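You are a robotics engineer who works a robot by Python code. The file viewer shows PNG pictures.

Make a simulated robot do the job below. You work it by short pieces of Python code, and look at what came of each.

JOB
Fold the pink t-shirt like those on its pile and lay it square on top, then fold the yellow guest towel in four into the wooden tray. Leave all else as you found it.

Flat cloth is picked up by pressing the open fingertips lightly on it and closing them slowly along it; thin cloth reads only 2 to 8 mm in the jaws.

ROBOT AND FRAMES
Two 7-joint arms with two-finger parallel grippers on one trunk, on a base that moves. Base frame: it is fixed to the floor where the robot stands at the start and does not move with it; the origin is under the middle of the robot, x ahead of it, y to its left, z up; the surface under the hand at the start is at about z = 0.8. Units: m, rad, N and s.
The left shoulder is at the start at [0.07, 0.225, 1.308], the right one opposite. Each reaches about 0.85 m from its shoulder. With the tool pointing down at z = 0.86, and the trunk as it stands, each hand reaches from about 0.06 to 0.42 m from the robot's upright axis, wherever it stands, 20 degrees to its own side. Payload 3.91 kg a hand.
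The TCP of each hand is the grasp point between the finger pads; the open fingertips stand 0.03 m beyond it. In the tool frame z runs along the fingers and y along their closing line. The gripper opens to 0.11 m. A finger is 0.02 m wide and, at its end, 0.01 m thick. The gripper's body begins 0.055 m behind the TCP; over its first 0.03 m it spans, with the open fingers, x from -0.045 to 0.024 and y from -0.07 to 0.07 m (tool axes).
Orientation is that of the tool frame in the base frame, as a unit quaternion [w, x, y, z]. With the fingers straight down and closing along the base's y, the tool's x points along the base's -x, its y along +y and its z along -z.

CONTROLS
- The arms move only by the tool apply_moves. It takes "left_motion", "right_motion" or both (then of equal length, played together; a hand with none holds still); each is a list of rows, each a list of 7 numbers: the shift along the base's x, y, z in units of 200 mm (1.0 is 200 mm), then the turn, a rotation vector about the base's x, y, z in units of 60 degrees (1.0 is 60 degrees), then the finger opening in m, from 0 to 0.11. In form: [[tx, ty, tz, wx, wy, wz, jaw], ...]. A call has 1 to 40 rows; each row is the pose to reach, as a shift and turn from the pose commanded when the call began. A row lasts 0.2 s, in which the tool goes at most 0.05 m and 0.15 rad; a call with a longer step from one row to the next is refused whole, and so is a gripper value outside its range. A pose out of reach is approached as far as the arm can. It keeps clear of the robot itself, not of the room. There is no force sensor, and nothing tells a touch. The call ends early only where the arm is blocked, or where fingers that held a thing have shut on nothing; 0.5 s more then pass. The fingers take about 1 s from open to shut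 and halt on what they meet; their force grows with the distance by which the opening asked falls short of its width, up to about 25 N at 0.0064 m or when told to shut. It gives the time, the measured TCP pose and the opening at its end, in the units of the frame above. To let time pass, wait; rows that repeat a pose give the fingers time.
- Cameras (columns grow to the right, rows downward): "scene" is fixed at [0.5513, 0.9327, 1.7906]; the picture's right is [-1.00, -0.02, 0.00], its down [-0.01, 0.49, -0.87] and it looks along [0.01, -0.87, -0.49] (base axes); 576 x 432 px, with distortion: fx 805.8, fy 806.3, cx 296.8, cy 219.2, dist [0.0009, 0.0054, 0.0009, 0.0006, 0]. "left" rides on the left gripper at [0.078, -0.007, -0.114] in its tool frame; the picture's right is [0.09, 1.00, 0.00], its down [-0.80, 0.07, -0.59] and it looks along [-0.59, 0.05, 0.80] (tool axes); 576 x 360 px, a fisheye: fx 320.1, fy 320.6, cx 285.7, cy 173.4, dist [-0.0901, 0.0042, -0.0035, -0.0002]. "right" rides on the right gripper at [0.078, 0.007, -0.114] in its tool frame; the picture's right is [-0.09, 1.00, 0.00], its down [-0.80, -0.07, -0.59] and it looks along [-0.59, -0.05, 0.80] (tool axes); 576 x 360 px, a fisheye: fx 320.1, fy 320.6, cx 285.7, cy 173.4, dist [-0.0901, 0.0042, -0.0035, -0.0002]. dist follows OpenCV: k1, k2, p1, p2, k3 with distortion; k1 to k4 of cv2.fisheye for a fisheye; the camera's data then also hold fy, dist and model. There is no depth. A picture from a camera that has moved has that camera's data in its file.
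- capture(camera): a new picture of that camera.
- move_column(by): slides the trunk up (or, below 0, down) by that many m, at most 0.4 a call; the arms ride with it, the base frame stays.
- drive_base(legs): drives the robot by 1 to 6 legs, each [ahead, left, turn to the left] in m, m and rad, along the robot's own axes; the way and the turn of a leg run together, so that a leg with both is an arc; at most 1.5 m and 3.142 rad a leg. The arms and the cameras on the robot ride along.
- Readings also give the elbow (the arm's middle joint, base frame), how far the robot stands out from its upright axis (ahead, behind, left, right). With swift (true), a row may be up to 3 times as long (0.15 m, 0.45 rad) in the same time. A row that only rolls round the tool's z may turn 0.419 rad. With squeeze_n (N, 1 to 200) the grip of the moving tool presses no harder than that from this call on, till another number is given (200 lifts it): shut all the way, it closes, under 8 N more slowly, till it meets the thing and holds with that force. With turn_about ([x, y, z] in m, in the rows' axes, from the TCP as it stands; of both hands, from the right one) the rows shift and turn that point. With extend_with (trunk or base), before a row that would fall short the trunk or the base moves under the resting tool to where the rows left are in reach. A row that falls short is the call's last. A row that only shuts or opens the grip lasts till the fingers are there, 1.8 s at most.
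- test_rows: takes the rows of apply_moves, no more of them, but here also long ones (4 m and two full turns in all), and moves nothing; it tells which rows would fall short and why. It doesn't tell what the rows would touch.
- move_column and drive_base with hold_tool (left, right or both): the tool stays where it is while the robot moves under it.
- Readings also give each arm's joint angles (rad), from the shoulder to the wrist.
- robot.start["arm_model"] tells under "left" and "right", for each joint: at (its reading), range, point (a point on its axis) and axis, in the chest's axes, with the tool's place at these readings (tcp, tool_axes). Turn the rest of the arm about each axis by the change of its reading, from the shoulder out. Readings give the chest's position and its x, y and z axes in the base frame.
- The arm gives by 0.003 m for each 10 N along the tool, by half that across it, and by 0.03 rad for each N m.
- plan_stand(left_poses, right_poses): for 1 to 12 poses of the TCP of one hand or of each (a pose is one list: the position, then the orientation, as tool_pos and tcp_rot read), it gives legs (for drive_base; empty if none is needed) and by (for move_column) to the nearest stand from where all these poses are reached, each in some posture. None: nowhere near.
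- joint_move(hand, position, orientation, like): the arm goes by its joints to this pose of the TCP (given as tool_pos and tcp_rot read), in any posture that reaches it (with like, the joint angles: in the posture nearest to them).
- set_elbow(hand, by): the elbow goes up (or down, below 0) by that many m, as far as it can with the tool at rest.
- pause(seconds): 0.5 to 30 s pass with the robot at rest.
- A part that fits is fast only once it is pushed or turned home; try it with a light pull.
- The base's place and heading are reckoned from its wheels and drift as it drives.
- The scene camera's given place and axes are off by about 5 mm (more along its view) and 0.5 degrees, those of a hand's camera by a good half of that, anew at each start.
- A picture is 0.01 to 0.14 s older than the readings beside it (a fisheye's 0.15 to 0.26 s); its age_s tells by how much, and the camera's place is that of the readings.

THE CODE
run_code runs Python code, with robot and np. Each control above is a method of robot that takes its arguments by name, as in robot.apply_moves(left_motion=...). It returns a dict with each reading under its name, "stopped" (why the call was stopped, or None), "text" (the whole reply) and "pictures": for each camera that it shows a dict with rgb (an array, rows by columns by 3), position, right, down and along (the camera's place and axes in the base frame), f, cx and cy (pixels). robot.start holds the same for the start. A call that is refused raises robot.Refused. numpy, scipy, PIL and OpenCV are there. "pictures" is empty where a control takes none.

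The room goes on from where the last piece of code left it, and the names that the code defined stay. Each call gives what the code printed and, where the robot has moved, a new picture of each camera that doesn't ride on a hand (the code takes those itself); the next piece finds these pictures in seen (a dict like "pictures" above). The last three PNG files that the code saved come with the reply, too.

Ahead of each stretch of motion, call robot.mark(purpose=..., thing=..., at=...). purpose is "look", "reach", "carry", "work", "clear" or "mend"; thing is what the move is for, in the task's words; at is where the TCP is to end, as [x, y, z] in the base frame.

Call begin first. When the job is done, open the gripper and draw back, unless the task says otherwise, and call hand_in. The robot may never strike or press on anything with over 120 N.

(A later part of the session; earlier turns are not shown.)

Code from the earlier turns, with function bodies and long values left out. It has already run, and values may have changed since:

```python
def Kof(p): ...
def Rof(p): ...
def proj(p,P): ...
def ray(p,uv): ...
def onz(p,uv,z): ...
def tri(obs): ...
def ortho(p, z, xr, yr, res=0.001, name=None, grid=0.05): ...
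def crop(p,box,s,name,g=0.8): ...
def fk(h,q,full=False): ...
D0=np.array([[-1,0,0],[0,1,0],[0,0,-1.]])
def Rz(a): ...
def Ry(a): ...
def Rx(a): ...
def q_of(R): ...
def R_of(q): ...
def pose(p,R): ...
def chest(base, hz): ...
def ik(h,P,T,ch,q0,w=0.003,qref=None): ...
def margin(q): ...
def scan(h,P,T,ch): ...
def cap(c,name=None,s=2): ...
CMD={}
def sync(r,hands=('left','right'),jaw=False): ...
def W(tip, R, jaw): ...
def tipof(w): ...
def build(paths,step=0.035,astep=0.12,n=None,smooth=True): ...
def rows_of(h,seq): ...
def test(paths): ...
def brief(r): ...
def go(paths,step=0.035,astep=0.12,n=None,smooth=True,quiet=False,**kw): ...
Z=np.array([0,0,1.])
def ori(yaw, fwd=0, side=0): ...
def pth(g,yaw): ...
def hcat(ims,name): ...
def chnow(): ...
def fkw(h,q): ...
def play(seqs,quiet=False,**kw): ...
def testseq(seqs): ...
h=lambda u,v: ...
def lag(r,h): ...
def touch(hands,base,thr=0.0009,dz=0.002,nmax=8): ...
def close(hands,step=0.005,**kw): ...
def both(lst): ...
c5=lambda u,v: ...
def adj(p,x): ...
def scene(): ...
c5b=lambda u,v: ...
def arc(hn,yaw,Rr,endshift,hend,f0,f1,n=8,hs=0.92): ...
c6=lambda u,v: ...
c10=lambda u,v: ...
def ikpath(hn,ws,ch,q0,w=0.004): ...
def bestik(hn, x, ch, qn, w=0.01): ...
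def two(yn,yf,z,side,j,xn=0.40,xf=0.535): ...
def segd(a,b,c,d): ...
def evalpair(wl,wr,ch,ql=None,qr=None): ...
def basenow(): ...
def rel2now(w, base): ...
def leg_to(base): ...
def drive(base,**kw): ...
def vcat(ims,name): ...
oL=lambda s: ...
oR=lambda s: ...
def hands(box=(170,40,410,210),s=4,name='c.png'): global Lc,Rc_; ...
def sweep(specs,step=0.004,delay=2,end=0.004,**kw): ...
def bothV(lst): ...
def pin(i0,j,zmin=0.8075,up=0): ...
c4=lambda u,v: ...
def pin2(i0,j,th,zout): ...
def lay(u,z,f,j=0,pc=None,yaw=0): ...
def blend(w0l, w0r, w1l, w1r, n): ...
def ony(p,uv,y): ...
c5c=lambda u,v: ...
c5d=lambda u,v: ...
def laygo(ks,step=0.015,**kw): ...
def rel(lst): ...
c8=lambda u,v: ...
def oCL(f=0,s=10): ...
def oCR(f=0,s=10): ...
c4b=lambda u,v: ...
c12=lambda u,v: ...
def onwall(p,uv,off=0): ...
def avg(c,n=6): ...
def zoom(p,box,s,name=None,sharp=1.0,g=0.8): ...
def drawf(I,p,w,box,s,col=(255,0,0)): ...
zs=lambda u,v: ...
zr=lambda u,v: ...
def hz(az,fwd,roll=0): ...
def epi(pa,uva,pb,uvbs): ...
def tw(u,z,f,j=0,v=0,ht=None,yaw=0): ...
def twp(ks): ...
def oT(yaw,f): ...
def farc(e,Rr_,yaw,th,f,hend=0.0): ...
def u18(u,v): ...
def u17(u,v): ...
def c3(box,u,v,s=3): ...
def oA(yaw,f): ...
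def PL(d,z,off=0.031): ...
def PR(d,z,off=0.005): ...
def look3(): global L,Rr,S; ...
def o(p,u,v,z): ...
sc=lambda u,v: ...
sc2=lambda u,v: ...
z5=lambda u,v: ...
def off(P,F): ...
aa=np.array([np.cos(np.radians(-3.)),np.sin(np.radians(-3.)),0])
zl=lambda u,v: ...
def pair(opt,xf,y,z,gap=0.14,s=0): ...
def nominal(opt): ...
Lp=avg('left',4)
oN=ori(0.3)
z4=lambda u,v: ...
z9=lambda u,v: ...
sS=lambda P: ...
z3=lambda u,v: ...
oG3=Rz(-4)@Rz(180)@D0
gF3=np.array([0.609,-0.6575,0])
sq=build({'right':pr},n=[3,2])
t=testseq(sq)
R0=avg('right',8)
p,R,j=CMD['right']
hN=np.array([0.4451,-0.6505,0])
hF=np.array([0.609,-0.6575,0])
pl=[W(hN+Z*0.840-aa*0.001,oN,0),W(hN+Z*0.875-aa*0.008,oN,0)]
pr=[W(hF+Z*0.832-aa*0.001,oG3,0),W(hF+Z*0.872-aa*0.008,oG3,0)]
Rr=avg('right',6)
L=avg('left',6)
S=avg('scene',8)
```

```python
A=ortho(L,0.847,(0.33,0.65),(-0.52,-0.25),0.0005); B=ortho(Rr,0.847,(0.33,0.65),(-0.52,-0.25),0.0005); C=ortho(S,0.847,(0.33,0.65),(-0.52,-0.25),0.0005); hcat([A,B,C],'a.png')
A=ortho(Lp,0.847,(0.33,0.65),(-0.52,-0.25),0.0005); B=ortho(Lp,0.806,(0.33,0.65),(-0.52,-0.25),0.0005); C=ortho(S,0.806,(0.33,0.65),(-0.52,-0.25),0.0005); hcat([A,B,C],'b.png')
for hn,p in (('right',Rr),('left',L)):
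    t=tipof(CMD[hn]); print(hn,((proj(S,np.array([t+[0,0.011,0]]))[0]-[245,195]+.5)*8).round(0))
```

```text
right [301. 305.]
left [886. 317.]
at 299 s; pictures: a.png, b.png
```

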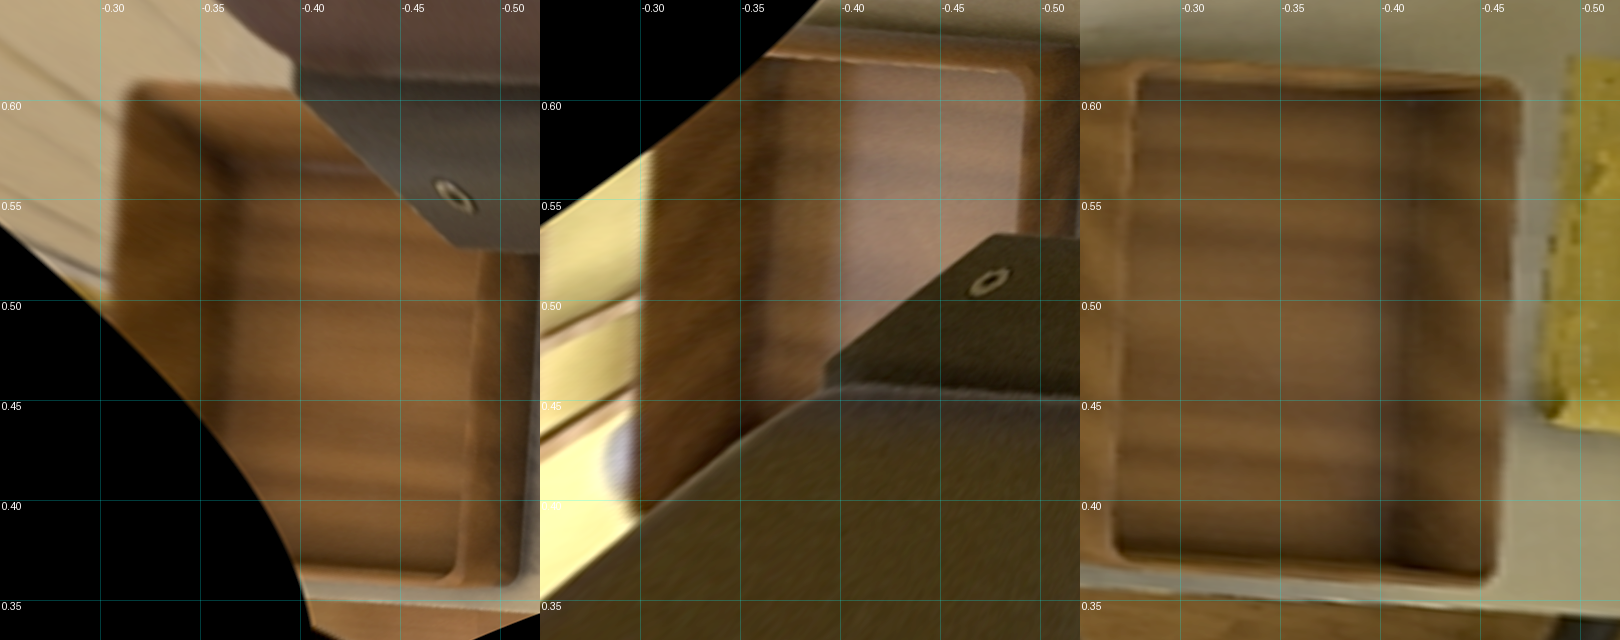

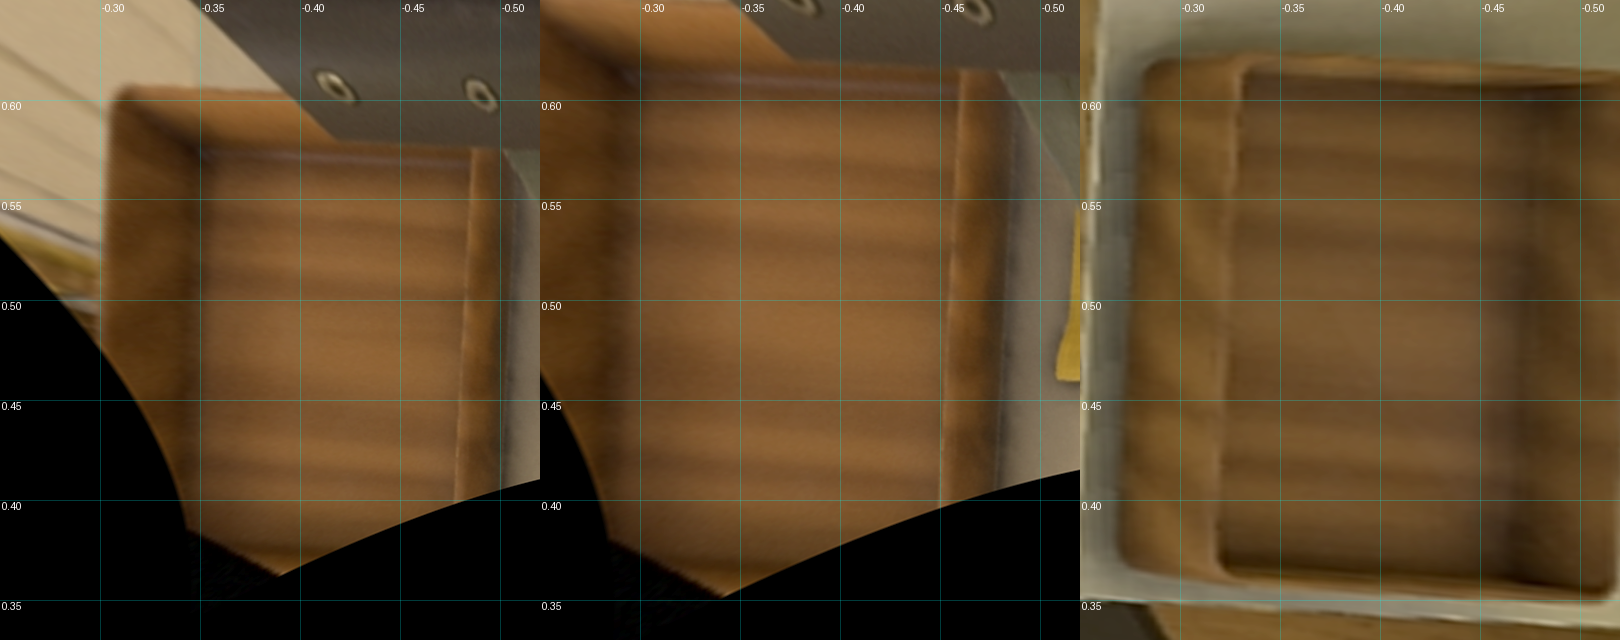

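```python
def pairT(y,z,s,xN=0.410):
    n_=np.array([xN,y+0.0037,z+0.003]); f=np.array([xN+0.164,y-0.0037,z])
    return W(n_,ori(0.3,0,s),0),W(f,ori(179.3,0,s),0)
print(ori(0,0,-20)[:,2])
for by,hd in ((-0.555,29.3),(-0.53,29.3),(-0.50,29.3),(-0.53,35)):
    for y,z,s in ((-0.42,0.90,-10),(-0.339,0.825,0),(-0.339,0.825,-15),(-0.339,0.825,-25),(-0.339,0.825,-35)):
        wl,wr=pairT(y,z,s); ql,qr,er,mg,d=evalpair(wl,wr,chest((0.088,by,hd),1.31),*nominal('B')); print(by,hd,(y,z,s),'%.4f %.2f %.3f'%(er,mg,d),ql.round(1),qr.round(1))
```

```text
[-0.01968806 -0.34145301 -0.93969262]
-0.555 29.3 (-0.42, 0.9, -10) 0.0004 0.29 0.145 [ 1.5  0.2 -1.9  1.8 -1.1 -0.   2.5] [ 1.7  0.2 -2.2  1.4 -1.2  0.2  0.2]
-0.555 29.3 (-0.339, 0.825, 0) 0.0004 0.31 0.153 [ 1.3  0.3 -1.9  1.6 -1.2 -0.2  2.3] [ 1.4  0.2 -1.9  1.1 -1.1 -0.  -0. ]
-0.555 29.3 (-0.339, 0.825, -15) 0.0024 0.15 0.126 [ 1.2  0.5 -1.8  1.6 -1.1 -0.1  2.1] [ 1.4 -0.3 -2.3  0.6 -1.3  0.4 -0.1]
-0.555 29.3 (-0.339, 0.825, -25) 0.0275 0.00 0.110 [ 1.2  0.5 -1.7  1.6 -1.   0.1  2. ] [ 1.3 -0.4 -2.6  0.4 -1.3  0.6 -0.1]
-0.555 29.3 (-0.339, 0.825, -35) 0.0650 0.00 0.115 [ 1.1  0.6 -1.7  1.5 -1.   0.3  1.9] [ 1.3 -0.4 -2.6  0.5 -1.4  0.6 -0.1]
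-0.53 29.3 (-0.42, 0.9, -10) 0.0004 0.29 0.147 [ 1.5  0.2 -1.9  1.8 -1.1 -0.1  2.6] [ 1.7  0.3 -2.2  1.5 -1.2  0.2  0.2]
-0.53 29.3 (-0.339, 0.825, 0) 0.0004 0.30 0.153 [ 1.3  0.2 -1.9  1.6 -1.2 -0.3  2.4] [ 1.4  0.2 -1.9  1.2 -1.1 -0.  -0. ]
-0.53 29.3 (-0.339, 0.825, -15) 0.0010 0.19 0.137 [ 1.2  0.4 -1.8  1.6 -1.1 -0.1  2.1] [ 1.4 -0.1 -2.2  0.8 -1.3  0.3 -0. ]
-0.53 29.3 (-0.339, 0.825, -25) 0.0134 0.00 0.110 [ 1.2  0.5 -1.7  1.6 -1.   0.   2. ] [ 1.3 -0.4 -2.6  0.4 -1.4  0.6 -0.1]
-0.53 29.3 (-0.339, 0.825, -35) 0.0494 0.00 0.110 [ 1.1  0.5 -1.7  1.5 -1.   0.2  1.9] [ 1.3 -0.4 -2.6  0.4 -1.5  0.6 -0.2]
-0.5 29.3 (-0.42, 0.9, -10) 0.0005 0.29 0.149 [ 1.5  0.1 -1.9  1.7 -1.1 -0.1  2.6] [ 1.7  0.4 -2.2  1.6 -1.2  0.1  0.2]
-0.5 29.3 (-0.339, 0.825, 0) 0.0005 0.29 0.155 [ 1.3  0.1 -1.9  1.6 -1.2 -0.3  2.5] [ 1.4  0.3 -1.9  1.3 -1.1 -0.1 -0. ]
-0.5 29.3 (-0.339, 0.825, -15) 0.0006 0.22 0.142 [ 1.2  0.4 -1.8  1.6 -1.1 -0.1  2.2] [ 1.4  0.  -2.2  1.  -1.2  0.2  0. ]
-0.5 29.3 (-0.339, 0.825, -25) 0.0029 0.08 0.120 [ 1.1  0.5 -1.7  1.6 -1.  -0.   2.1] [ 1.4 -0.3 -2.5  0.6 -1.3  0.5 -0.1]
-0.5 29.3 (-0.339, 0.825, -35) 0.0329 0.00 0.112 [ 1.1  0.5 -1.7  1.5 -1.   0.2  1.9] [ 1.3 -0.4 -2.6  0.5 -1.5  0.6 -0.2]
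-0.53 35 (-0.42, 0.9, -10) 0.0004 0.28 0.153 [ 1.5  0.  -1.9  1.7 -1.1 -0.   2.5] [ 1.7  0.5 -2.2  1.6 -1.2  0.1  0.2]
-0.53 35 (-0.339, 0.825, 0) 0.0004 0.29 0.158 [ 1.3  0.1 -1.9  1.5 -1.2 -0.2  2.3] [ 1.4  0.4 -1.9  1.3 -1.1 -0.1  0. ]
-0.53 35 (-0.339, 0.825, -15) 0.0005 0.22 0.144 [ 1.2  0.3 -1.8  1.5 -1.1 -0.1  2.1] [ 1.4  0.1 -2.2  1.  -1.2  0.2  0.1]
-0.53 35 (-0.339, 0.825, -25) 0.0027 0.06 0.119 [ 1.2  0.4 -1.8  1.5 -1.   0.1  2. ] [ 1.4 -0.2 -2.5  0.6 -1.3  0.6 -0. ]
-0.53 35 (-0.339, 0.825, -35) 0.0335 0.00 0.110 [ 1.2  0.4 -1.7  1.4 -1.   0.3  1.9] [ 1.3 -0.3 -2.6  0.5 -1.5  0.6 -0.1]
at 299 s; pictures: none, as the robot has not moved
```

```python
robot.mark(purpose='work',thing='yellow guest towel (second fold)',at=[0.57,-0.655,0.955])
wl,wr=pairT(-0.652,0.925,0,0.406)
sq=build({'left':[wl],'right':[wr]},step=0.016); t=testseq(sq); print(t)
if t.startswith('every'):
    play(sq)
    Rr=avg('right',4); L=avg('left',4); S=avg('scene',6)
    crop(Rr,(100,20,476,230),3,'a.png'); crop(L,(100,20,476,230),3,'b.png'); zoom(S,(255,175,395,305),7,'c.png',g=0.7)
```

```text
every row is in reach
left tip [ 0.4058 -0.6476  0.9284] err [-0.0003  0.0007  0.0004] aerr 0.002 jaw 0.0021 q [1.571, 0.014, -1.859, 1.791, -1.288, -0.068, 2.773] el [0.306, -0.392, 1.305]
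right tip [ 0.5696 -0.6538  0.9253] err [-0.0003  0.0018  0.0003] aerr 0.003 jaw 0.0034 q [1.672, 0.581, -2.004, 1.719, -1.183, 0.026, 0.136] el [0.558, -0.921, 1.329]
t 300.7 stopped None chest [0.0918, -0.7551, 1.3107] base [0.0884, -0.7558, 0.512]
at 301 s; pictures: scene, a.png, b.png, c.png
```

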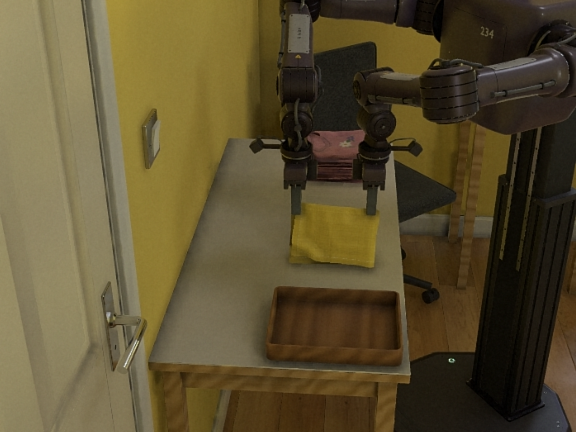

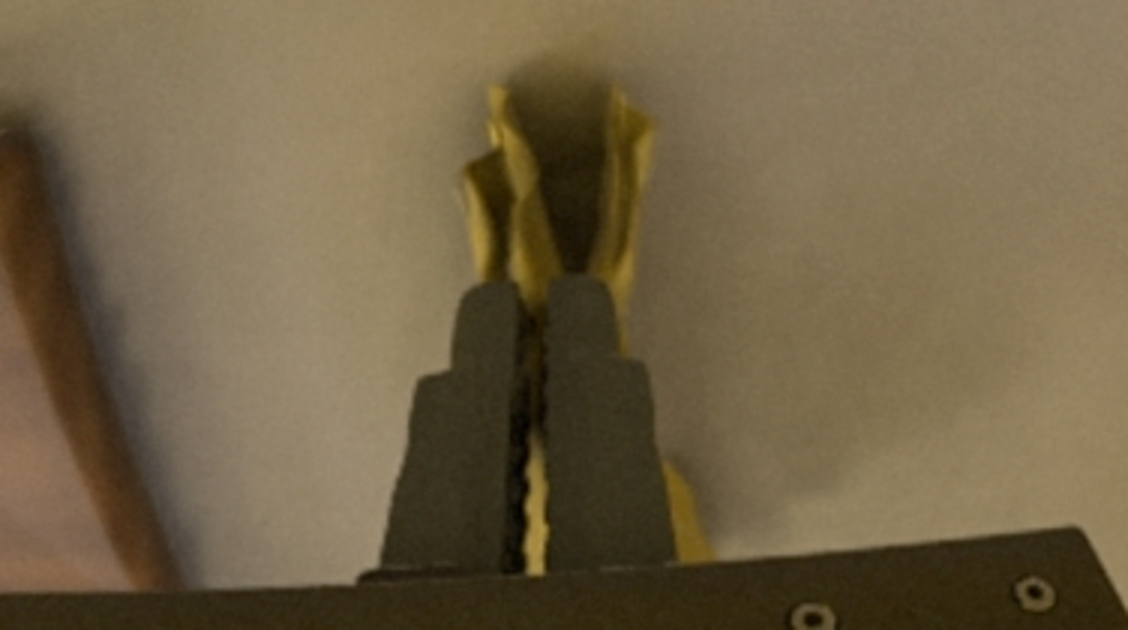

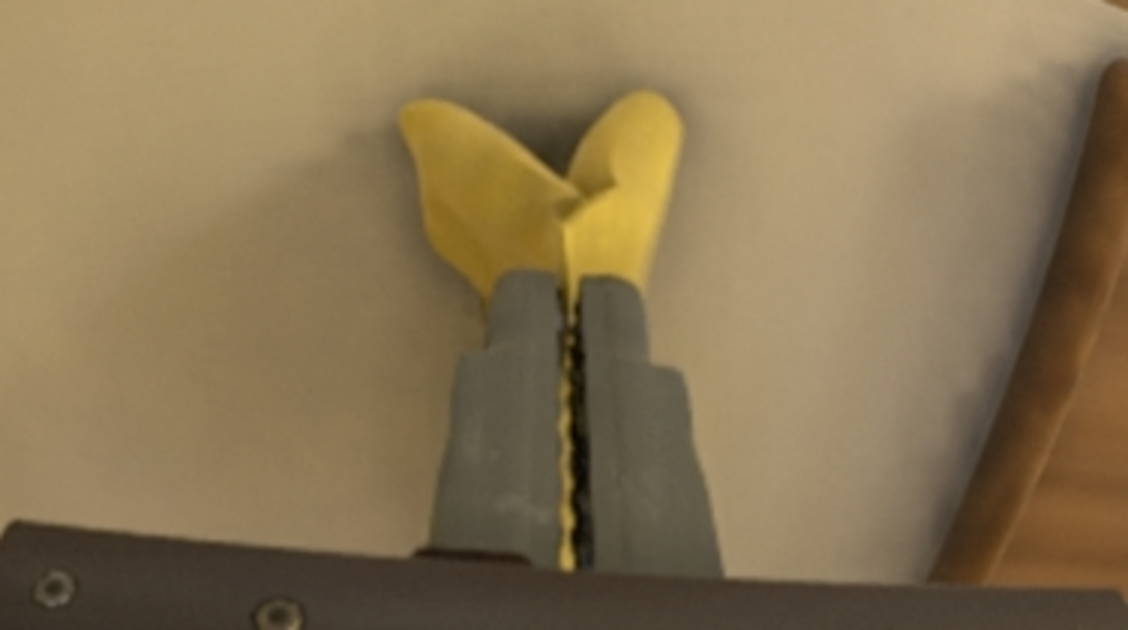

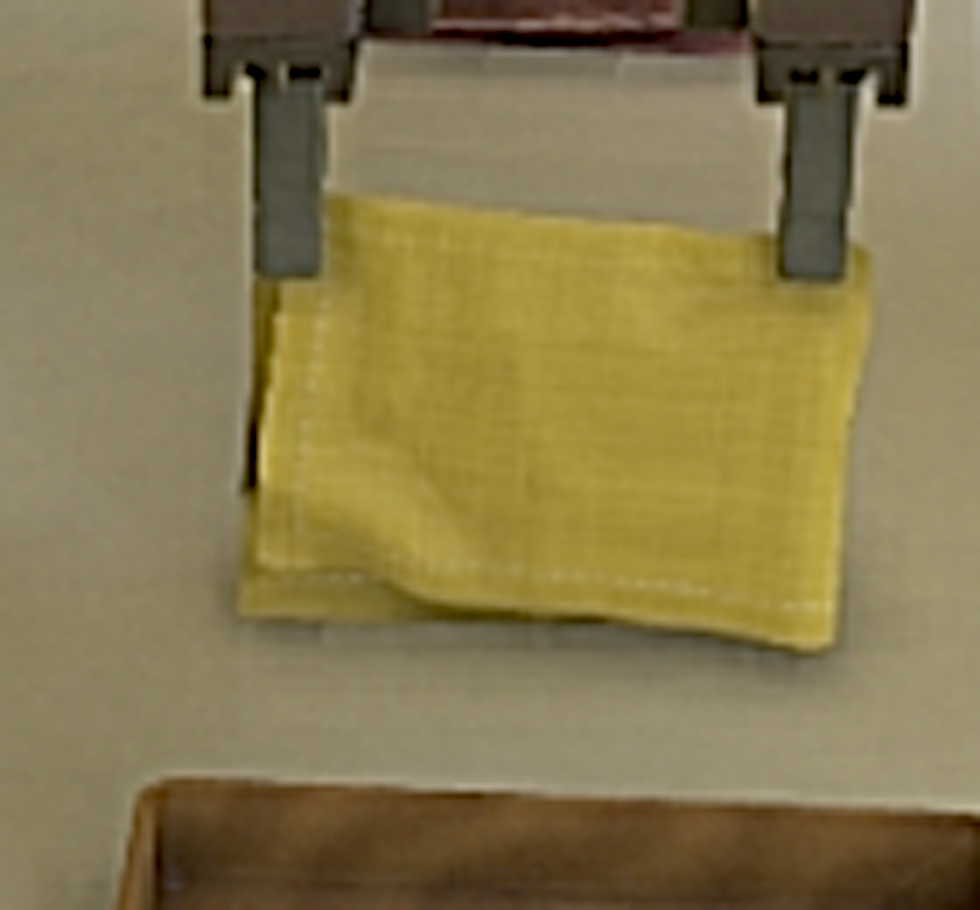

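```python
robot.mark(purpose='carry',thing='yellow guest towel (to the wooden tray)',at=[0.572,-0.455,0.955])
b=basenow(); r=drive((b[0]+0.002,b[1]+0.20,b[2]))
Rr=avg('right',4); L=avg('left',4); S=avg('scene',6)
crop(Rr,(60,0,516,230),3,'a.png'); crop(L,(60,0,516,230),3,'b.png'); zoom(S,(255,215,415,375),6,'c.png',g=0.7)
```

```text
left tip [ 0.4093 -0.4524  0.9277] err [0. 0. 0.] aerr 0.0 jaw 0.0021 q [1.569, 0.016, -1.861, 1.794, -1.288, -0.07, 2.773] el [0.309, -0.197, 1.3051]
right tip [ 0.5735 -0.4594  0.9249] err [0. 0. 0.] aerr 0.0 jaw 0.0034 q [1.672, 0.583, -2.004, 1.721, -1.185, 0.026, 0.136] el [0.562, -0.727, 1.329]
t 303.6 stopped None chest [0.0962, -0.5602, 1.3106] base [0.0949, -0.5593, 0.512]
at 304 s; pictures: scene, a.png, b.png, c.png
```

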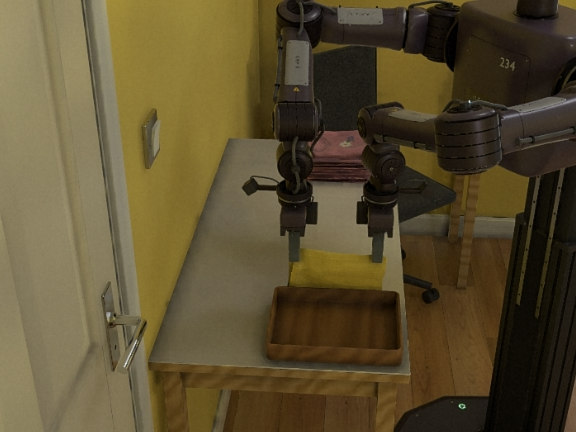

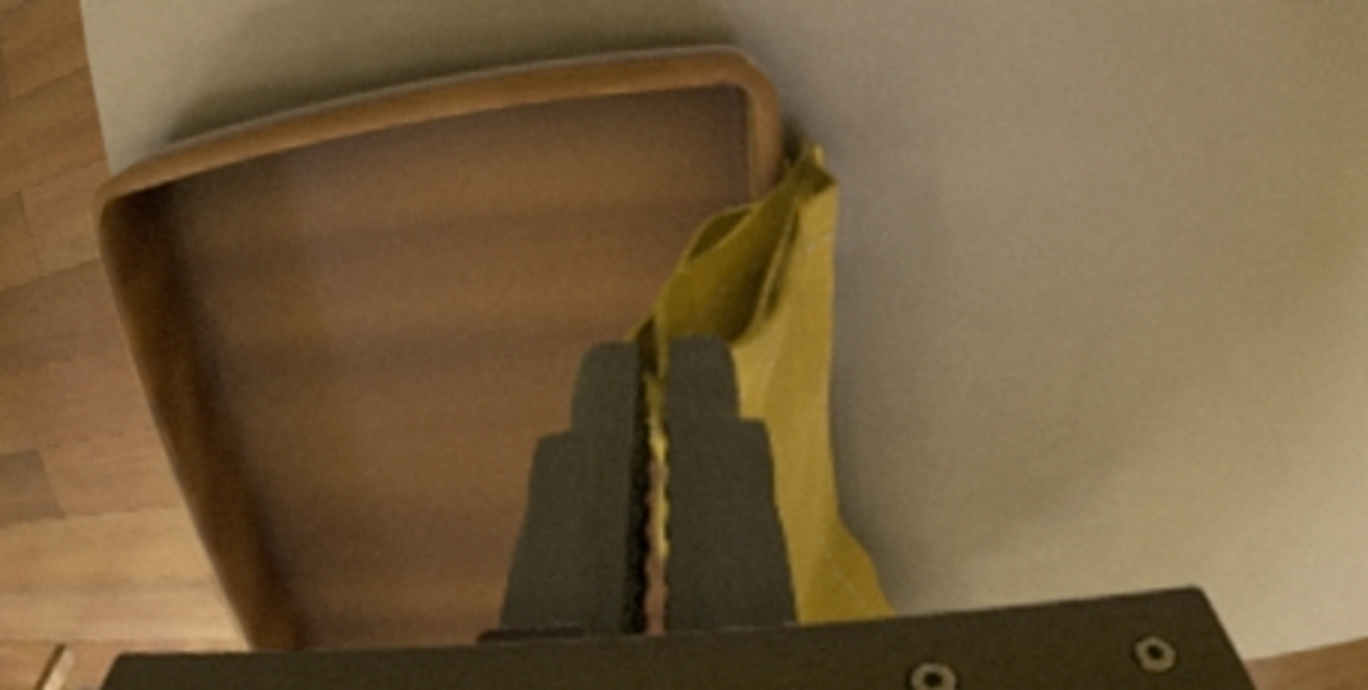

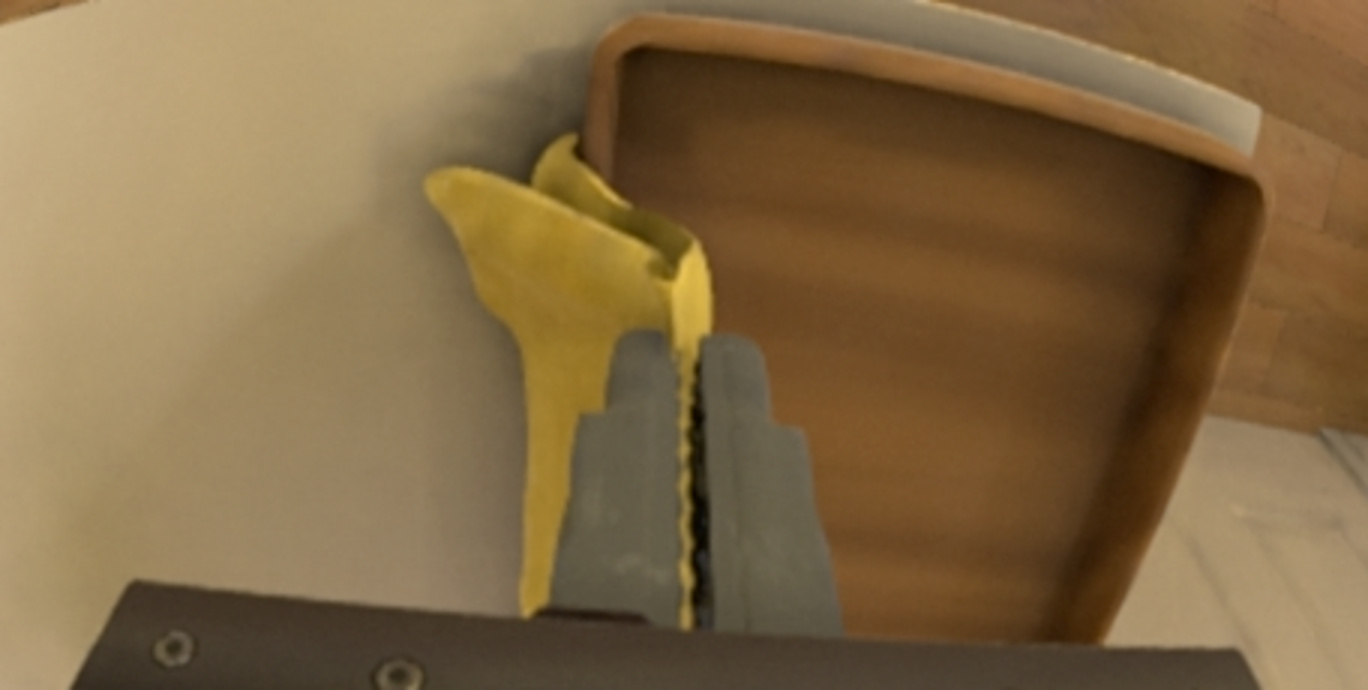

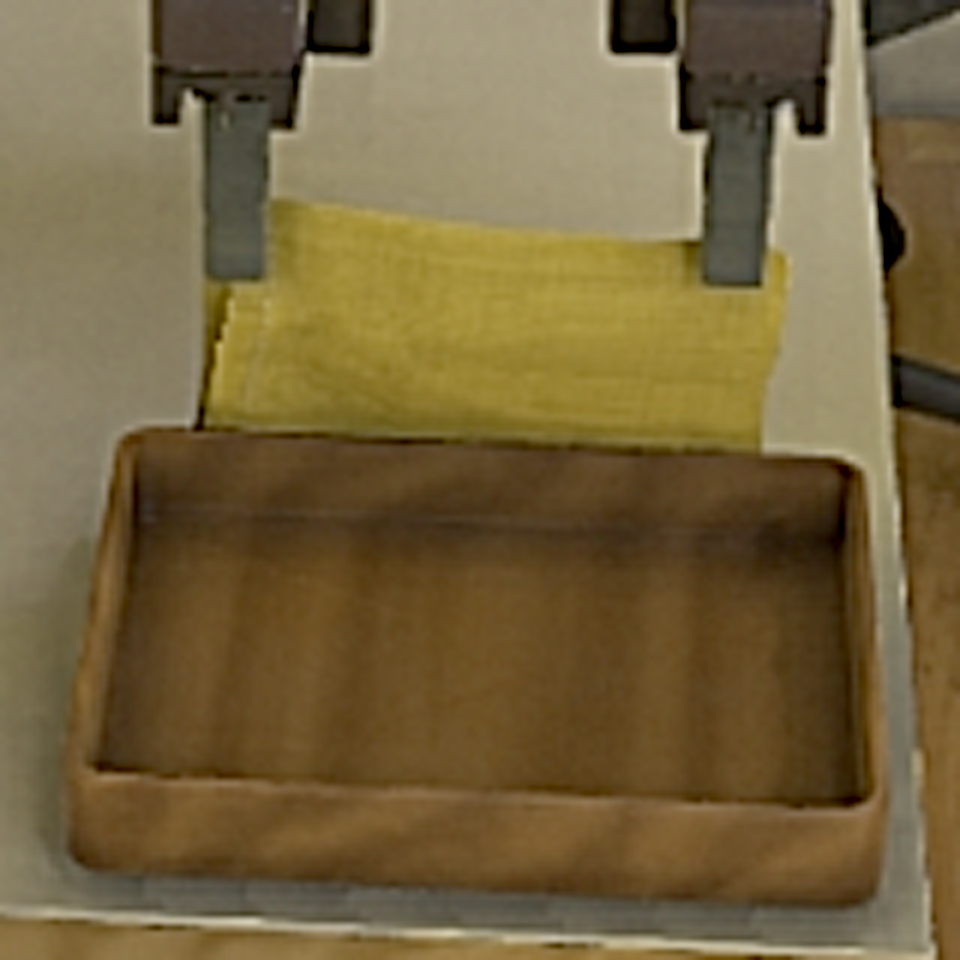

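```python
A=ortho(L,0.836,(0.33,0.65),(-0.52,-0.25),0.0005,grid=0.02); B=ortho(Rr,0.836,(0.33,0.65),(-0.52,-0.25),0.0005,grid=0.02); C=ortho(S,0.836,(0.33,0.65),(-0.52,-0.25),0.0005,grid=0.02); hcat([A,B,C],'a.png')
print(tri([(Rr,(60+745/3,88/3)),(S,(255+133/6,215+443/6))]),tri([(L,(60+622/3,55/3)),(S,(255+852/6,215+470/6))]))
```

```text
(array([ 0.60640306, -0.48198462,  0.83110246]), [0.0002, 0.0002]) (array([ 0.36121042, -0.46731823,  0.83563892]), [0.0043, 0.0043])
at 304 s; pictures: a.png
```

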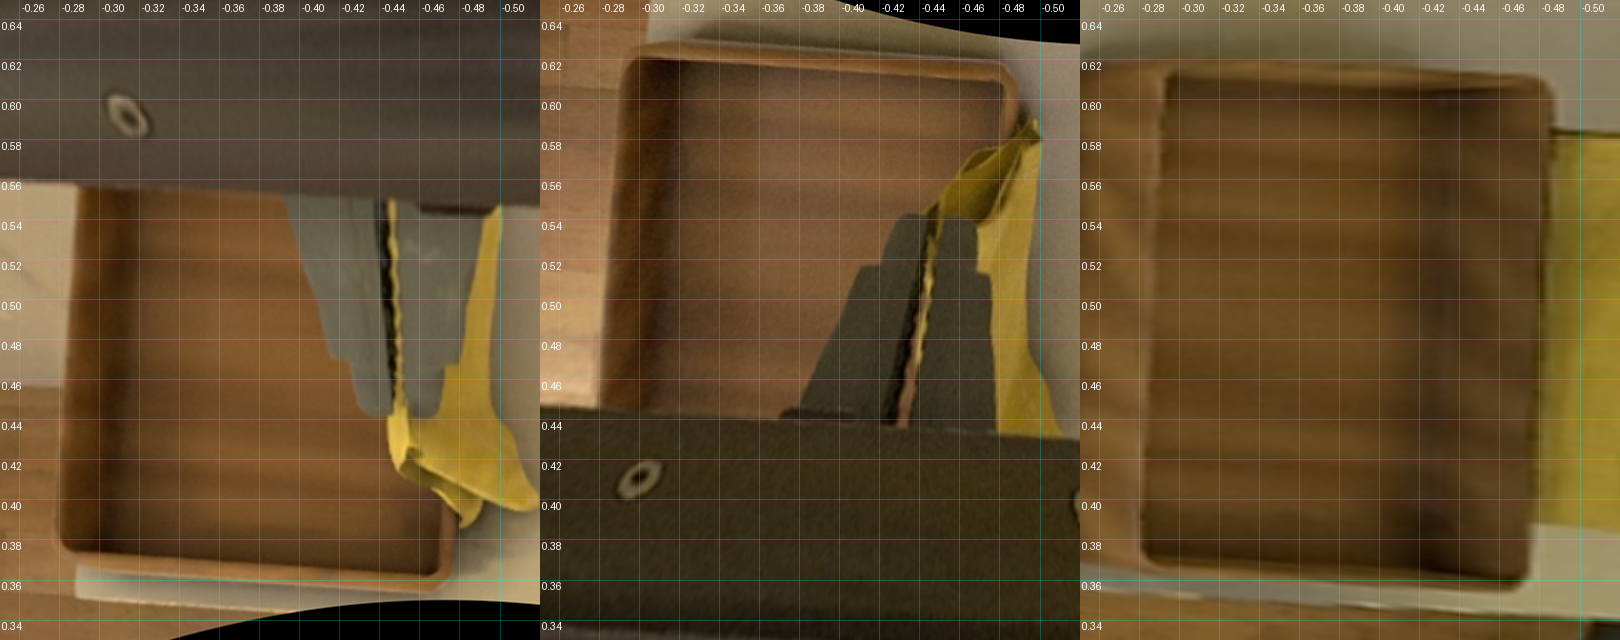

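```python
def pairU(y,z,s,dn=0.016,dz=0.003):
    x=0.409+(y+0.46)*0.04
    return W((x,y+dn,z+dz),ori(0.3,0,s),0),W((x+0.1635,y,z),ori(179.3,0,s),0)
for by in (-0.49,):
    for y,z,s in ((-0.37,0.88,-20),(-0.344,0.825,-20),(-0.344,0.825,-24)):
        wl,wr=pairU(y,z,s); ql,qr,er,mg,d=evalpair(wl,wr,chest((0.097,by,29.3),1.31),*nominal('B')); print(by,(y,z,s),'%.4f %.2f %.3f'%(er,mg,d),qr.round(1))
wl,wr=pairU(-0.438,0.88,-20,0.014)
sq=build({'left':[wl],'right':[wr]},step=0.012,astep=0.08); t=testseq(sq); print(t)
if t.startswith('every'):
    robot.mark(purpose='carry',thing='yellow guest towel (into the wooden tray)',at=[0.576,-0.36,0.908])
    play(sq)
    b=basenow(); r=drive((b[0]+0.002,b[1]+0.07,b[2]))
    Rr=avg('right',4); L=avg('left',4); S=avg('scene',6)
    crop(Rr,(60,0,516,260),3,'a.png'); crop(L,(60,0,516,260),3,'b.png'); zoom(S,(255,235,415,375),6,'c.png',g=0.7)
```

```text
-0.49 (-0.37, 0.88, -20) 0.0005 0.22 0.137 [ 1.6  0.1 -2.3  1.2 -1.2  0.4  0.2]
-0.49 (-0.344, 0.825, -20) 0.0008 0.17 0.139 [ 1.4 -0.1 -2.3  0.9 -1.3  0.3  0. ]
-0.49 (-0.344, 0.825, -24) 0.0015 0.12 0.132 [ 1.4 -0.2 -2.3  0.8 -1.3  0.4 -0. ]
every row is in reach
left tip [ 0.4096 -0.4245  0.8826] err [-0.0002 -0.0006 -0.0004] aerr 0.005 jaw 0.0021 q [1.414, 0.36, -1.895, 1.784, -0.974, 0.01, 2.384] el [0.244, -0.117, 1.26]
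right tip [ 0.5729 -0.4383  0.8797] err [-0.0006 -0.0003 -0.0003] aerr 0.005 jaw 0.0034 q [1.597, 0.086, -2.201, 1.213, -1.333, 0.276, 0.115] el [0.528, -0.585, 1.307]
t 305.6 stopped None chest [0.0961, -0.5604, 1.3112] base [0.0949, -0.5594, 0.512]
left tip [ 0.4114 -0.3519  0.8827] err [0. 0. 0.] aerr 0.0 jaw 0.0021 q [1.414, 0.361, -1.895, 1.785, -0.974, 0.01, 2.384] el [0.246, -0.046, 1.26]
right tip [ 0.5746 -0.3653  0.88  ] err [0. 0. 0.] aerr 0.0 jaw 0.0034 q [1.597, 0.082, -2.201, 1.208, -1.337, 0.279, 0.113] el [0.53, -0.513, 1.307]
t 307.3 stopped None chest [0.0978, -0.4871, 1.3111] base [0.095, -0.4901, 0.515]
at 308 s; pictures: scene, a.png, b.png, c.png
```

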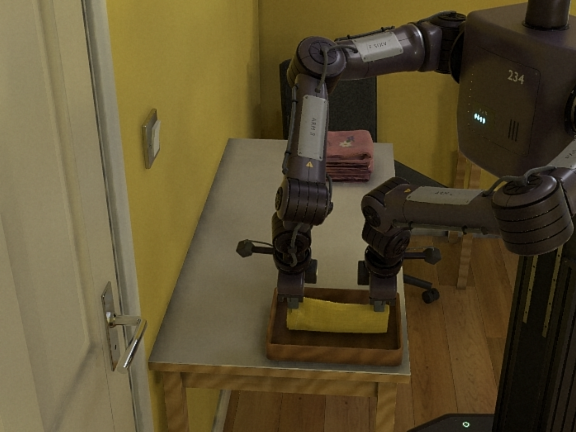

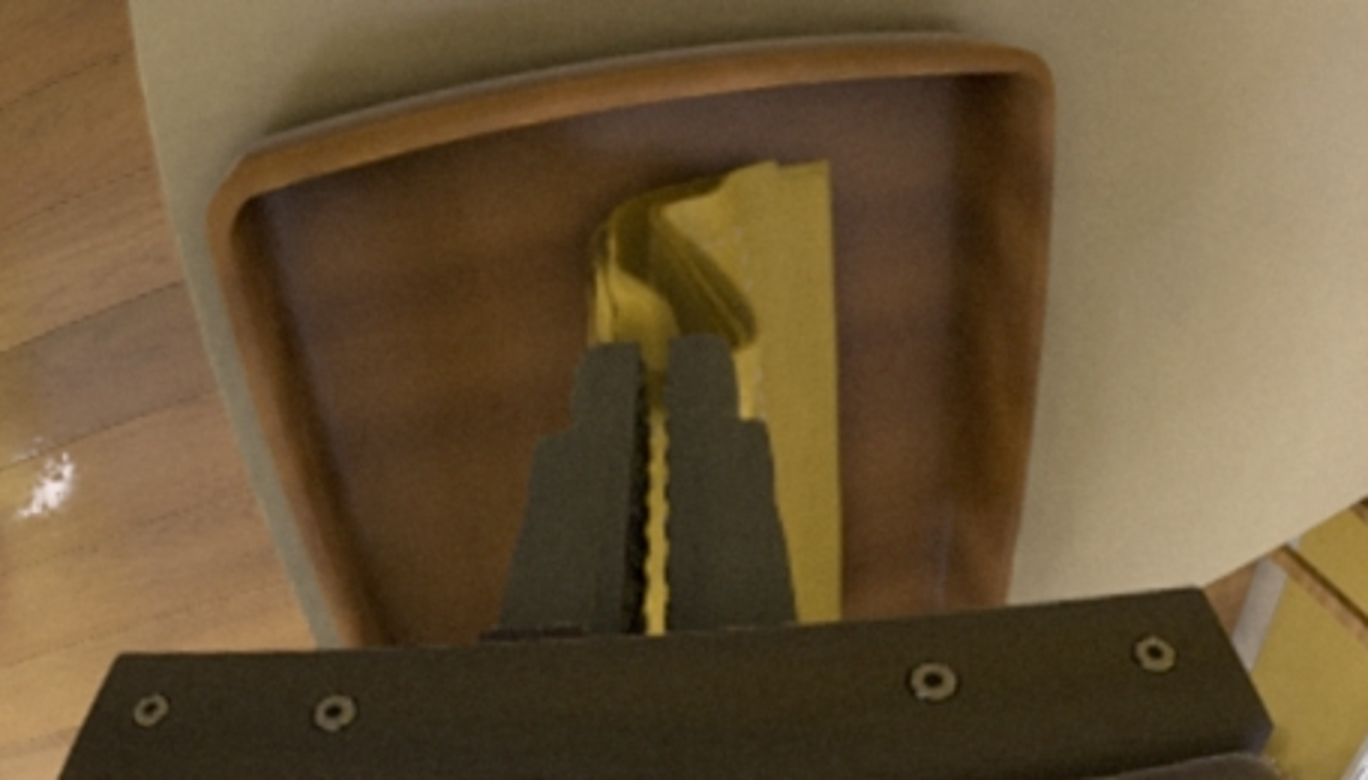

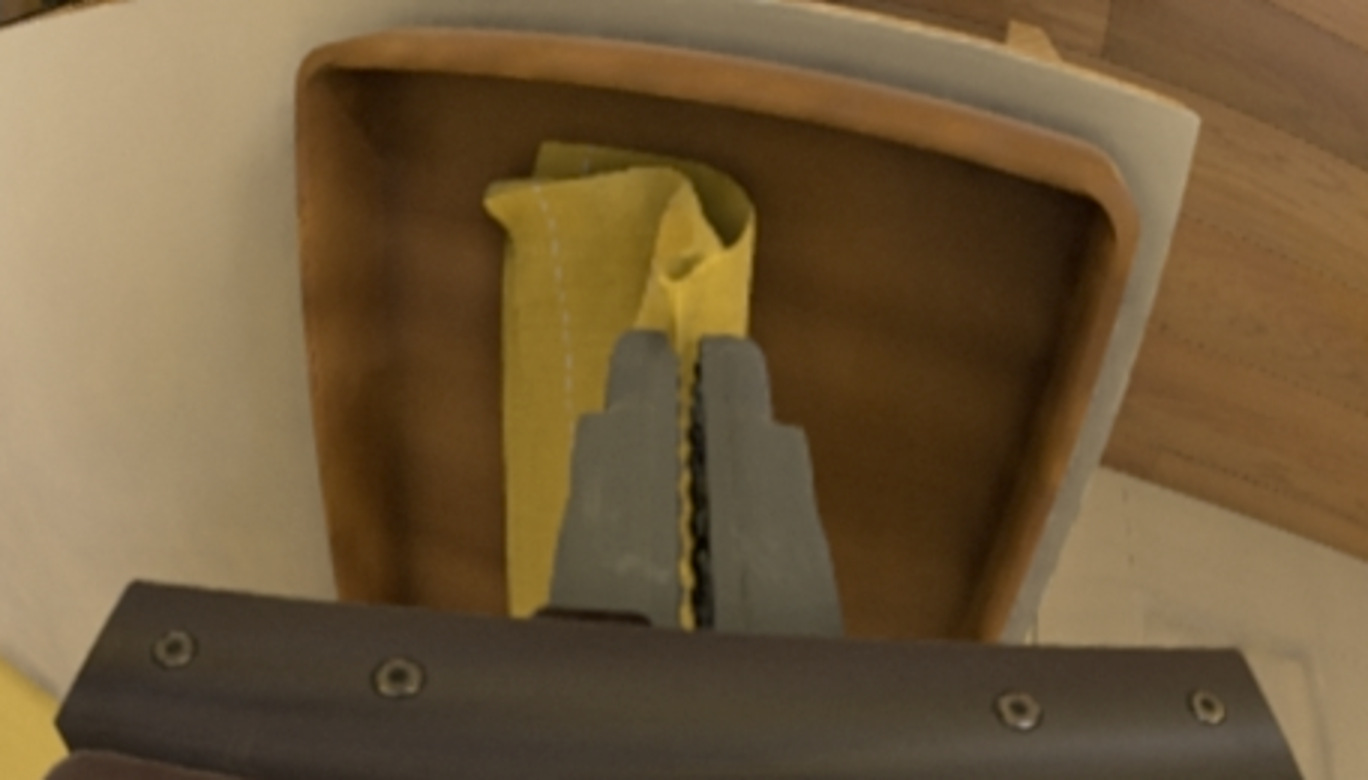

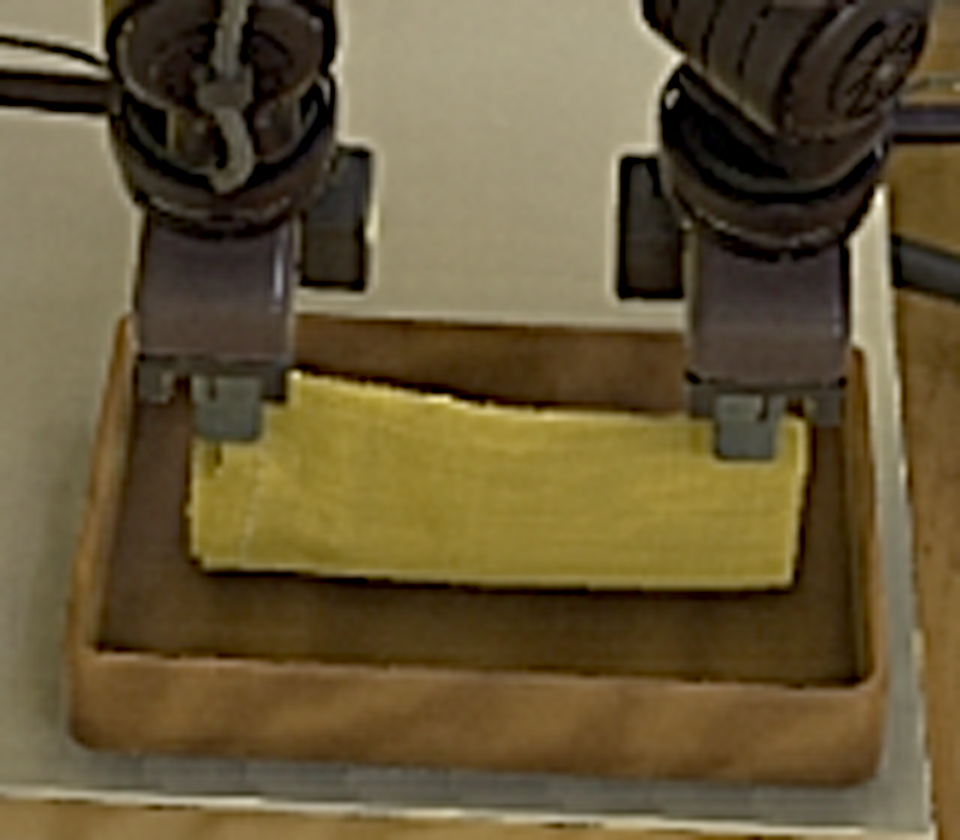

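```python
A=ortho(L,0.808,(0.34,0.64),(-0.50,-0.26),0.0004,grid=0.02); B=ortho(Rr,0.808,(0.34,0.64),(-0.50,-0.26),0.0004,grid=0.02); hcat([A,B],'a.png')
q3=lambda u,v:(60+(u+.5)/3-.5,(v+.5)/3-.5)
print('far end',onz(Rr,q3(829,161),.809),onz(Rr,q3(778,162),.811),onz(Rr,q3(841,610),.809))
print('near end',onz(L,q3(541,143),.808),onz(L,q3(505,260),.81),onz(L,q3(509,600),.81))
print('rim far',onz(Rr,q3(1030,75),.836),onz(Rr,q3(238,205),.836),'near',onz(L,q3(315,72),.836),onz(L,q3(1108,205),.836))
hcat([zoom(Rr,(245,40,350,145),8,g=0.6),zoom(L,(215,35,320,140),8,g=0.6)],'b.png')
```

```text
far end [[ 0.5855508  -0.43575113  0.809     ]] [[ 0.58876487 -0.42084117  0.811     ]] [[ 0.4363562  -0.42791286  0.809     ]]
near end [[ 0.38938371 -0.41892253  0.808     ]] [[ 0.42250562 -0.42908274  0.81      ]] [[ 0.54124515 -0.43505279  0.81      ]]
rim far [[ 0.60834757 -0.4813731   0.836     ]] [[ 0.620949   -0.30078527  0.836     ]] near [[ 0.36458069 -0.46932916  0.836     ]] [[ 0.37610196 -0.28443562  0.836     ]]
at 308 s; pictures: a.png, b.png
```

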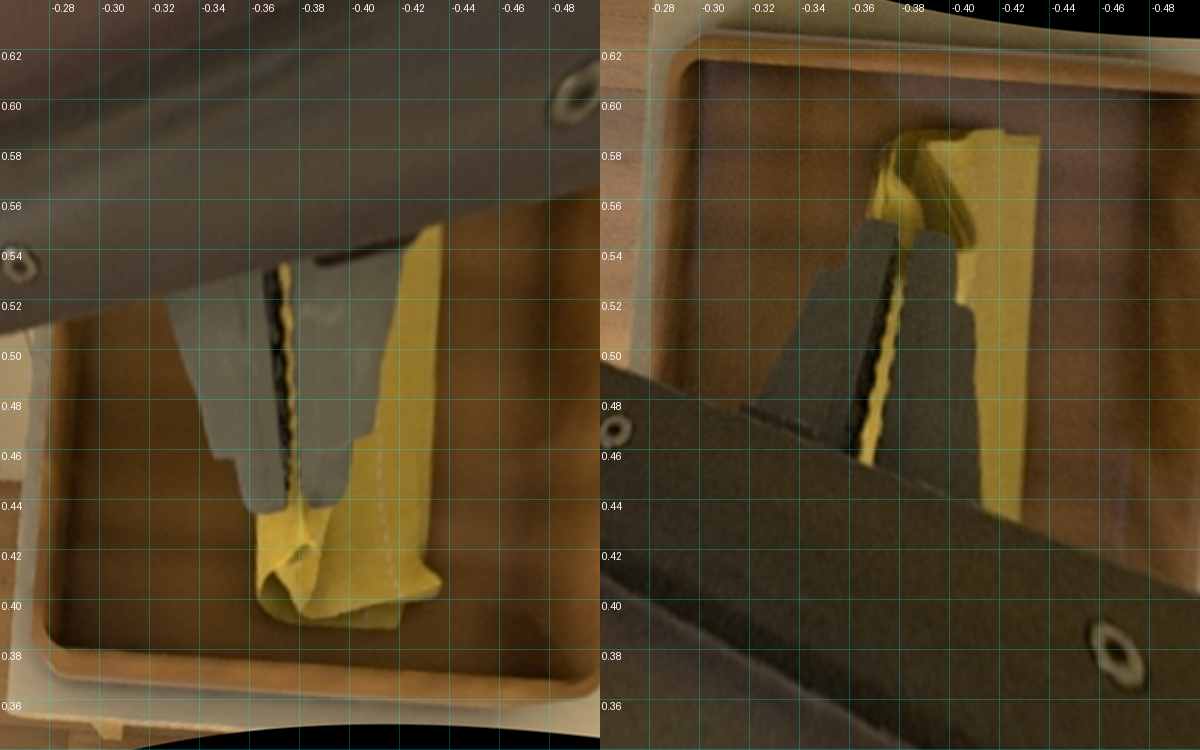

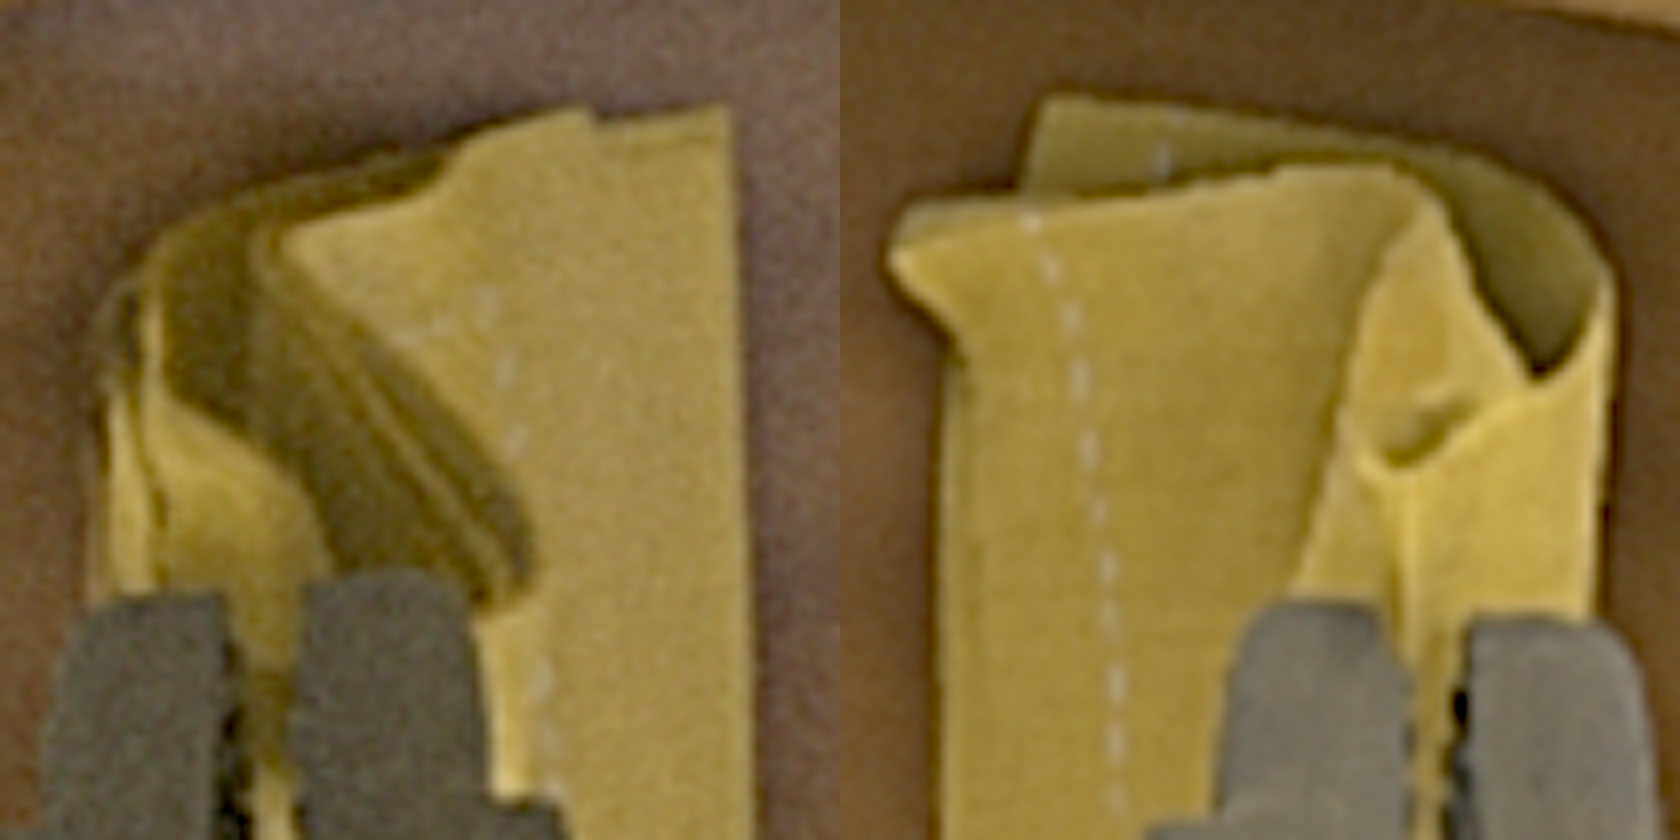

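```python
def pairV(y,z,s,dn=0.014,dz=0.007):
    x=0.4095+(y+0.42)*0.05
    return W((x,y+dn,z+dz),ori(0.3,0,s),0),W((x+0.1635,y,z),ori(179.3,0,s),0)
ws=[pairV(-0.395,0.900,-20),pairV(-0.428,0.903,-20)]
sq=build({'left':[w[0] for w in ws],'right':[w[1] for w in ws]},step=0.012); t=testseq(sq); print(t)
def lookT():
    global L,Rr,S
    Rr=avg('right',4); L=avg('left',4); S=avg('scene',4)
    A=ortho(L,0.808,(0.34,0.64),(-0.50,-0.26),0.0004,grid=0.02); B=ortho(Rr,0.808,(0.34,0.64),(-0.50,-0.26),0.0004,grid=0.02); hcat([A,B],'a.png')
    hcat([zoom(L,(170,25,370,175),4,g=0.6),zoom(Rr,(200,25,400,175),4,g=0.6)],'b.png'); zoom(S,(255,245,415,375),6,'c.png',g=0.7)
if t.startswith('every'):
    robot.mark(purpose='carry',thing='yellow guest towel (place its ends in the tray)',at=[0.573,-0.418,0.931])
    play(sq); lookT()
```

```text
every row is in reach
left tip [ 0.4105 -0.4161  0.9104] err [ 0.0014 -0.0021  0.0004] aerr 0.003 jaw 0.0021 q [1.419, 0.22, -1.822, 1.808, -1.038, -0.023, 2.548] el [0.275, -0.078, 1.261]
right tip [ 0.5738 -0.431   0.9033] err [ 0.0011 -0.003   0.0003] aerr 0.003 jaw 0.0035 q [1.726, 0.283, -2.248, 1.524, -1.29, 0.243, 0.188] el [0.551, -0.571, 1.343]
t 309.9 stopped None chest [0.098, -0.4905, 1.3102] base [0.0949, -0.4903, 0.515]
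at 310 s; pictures: scene, a.png, b.png, c.png
```

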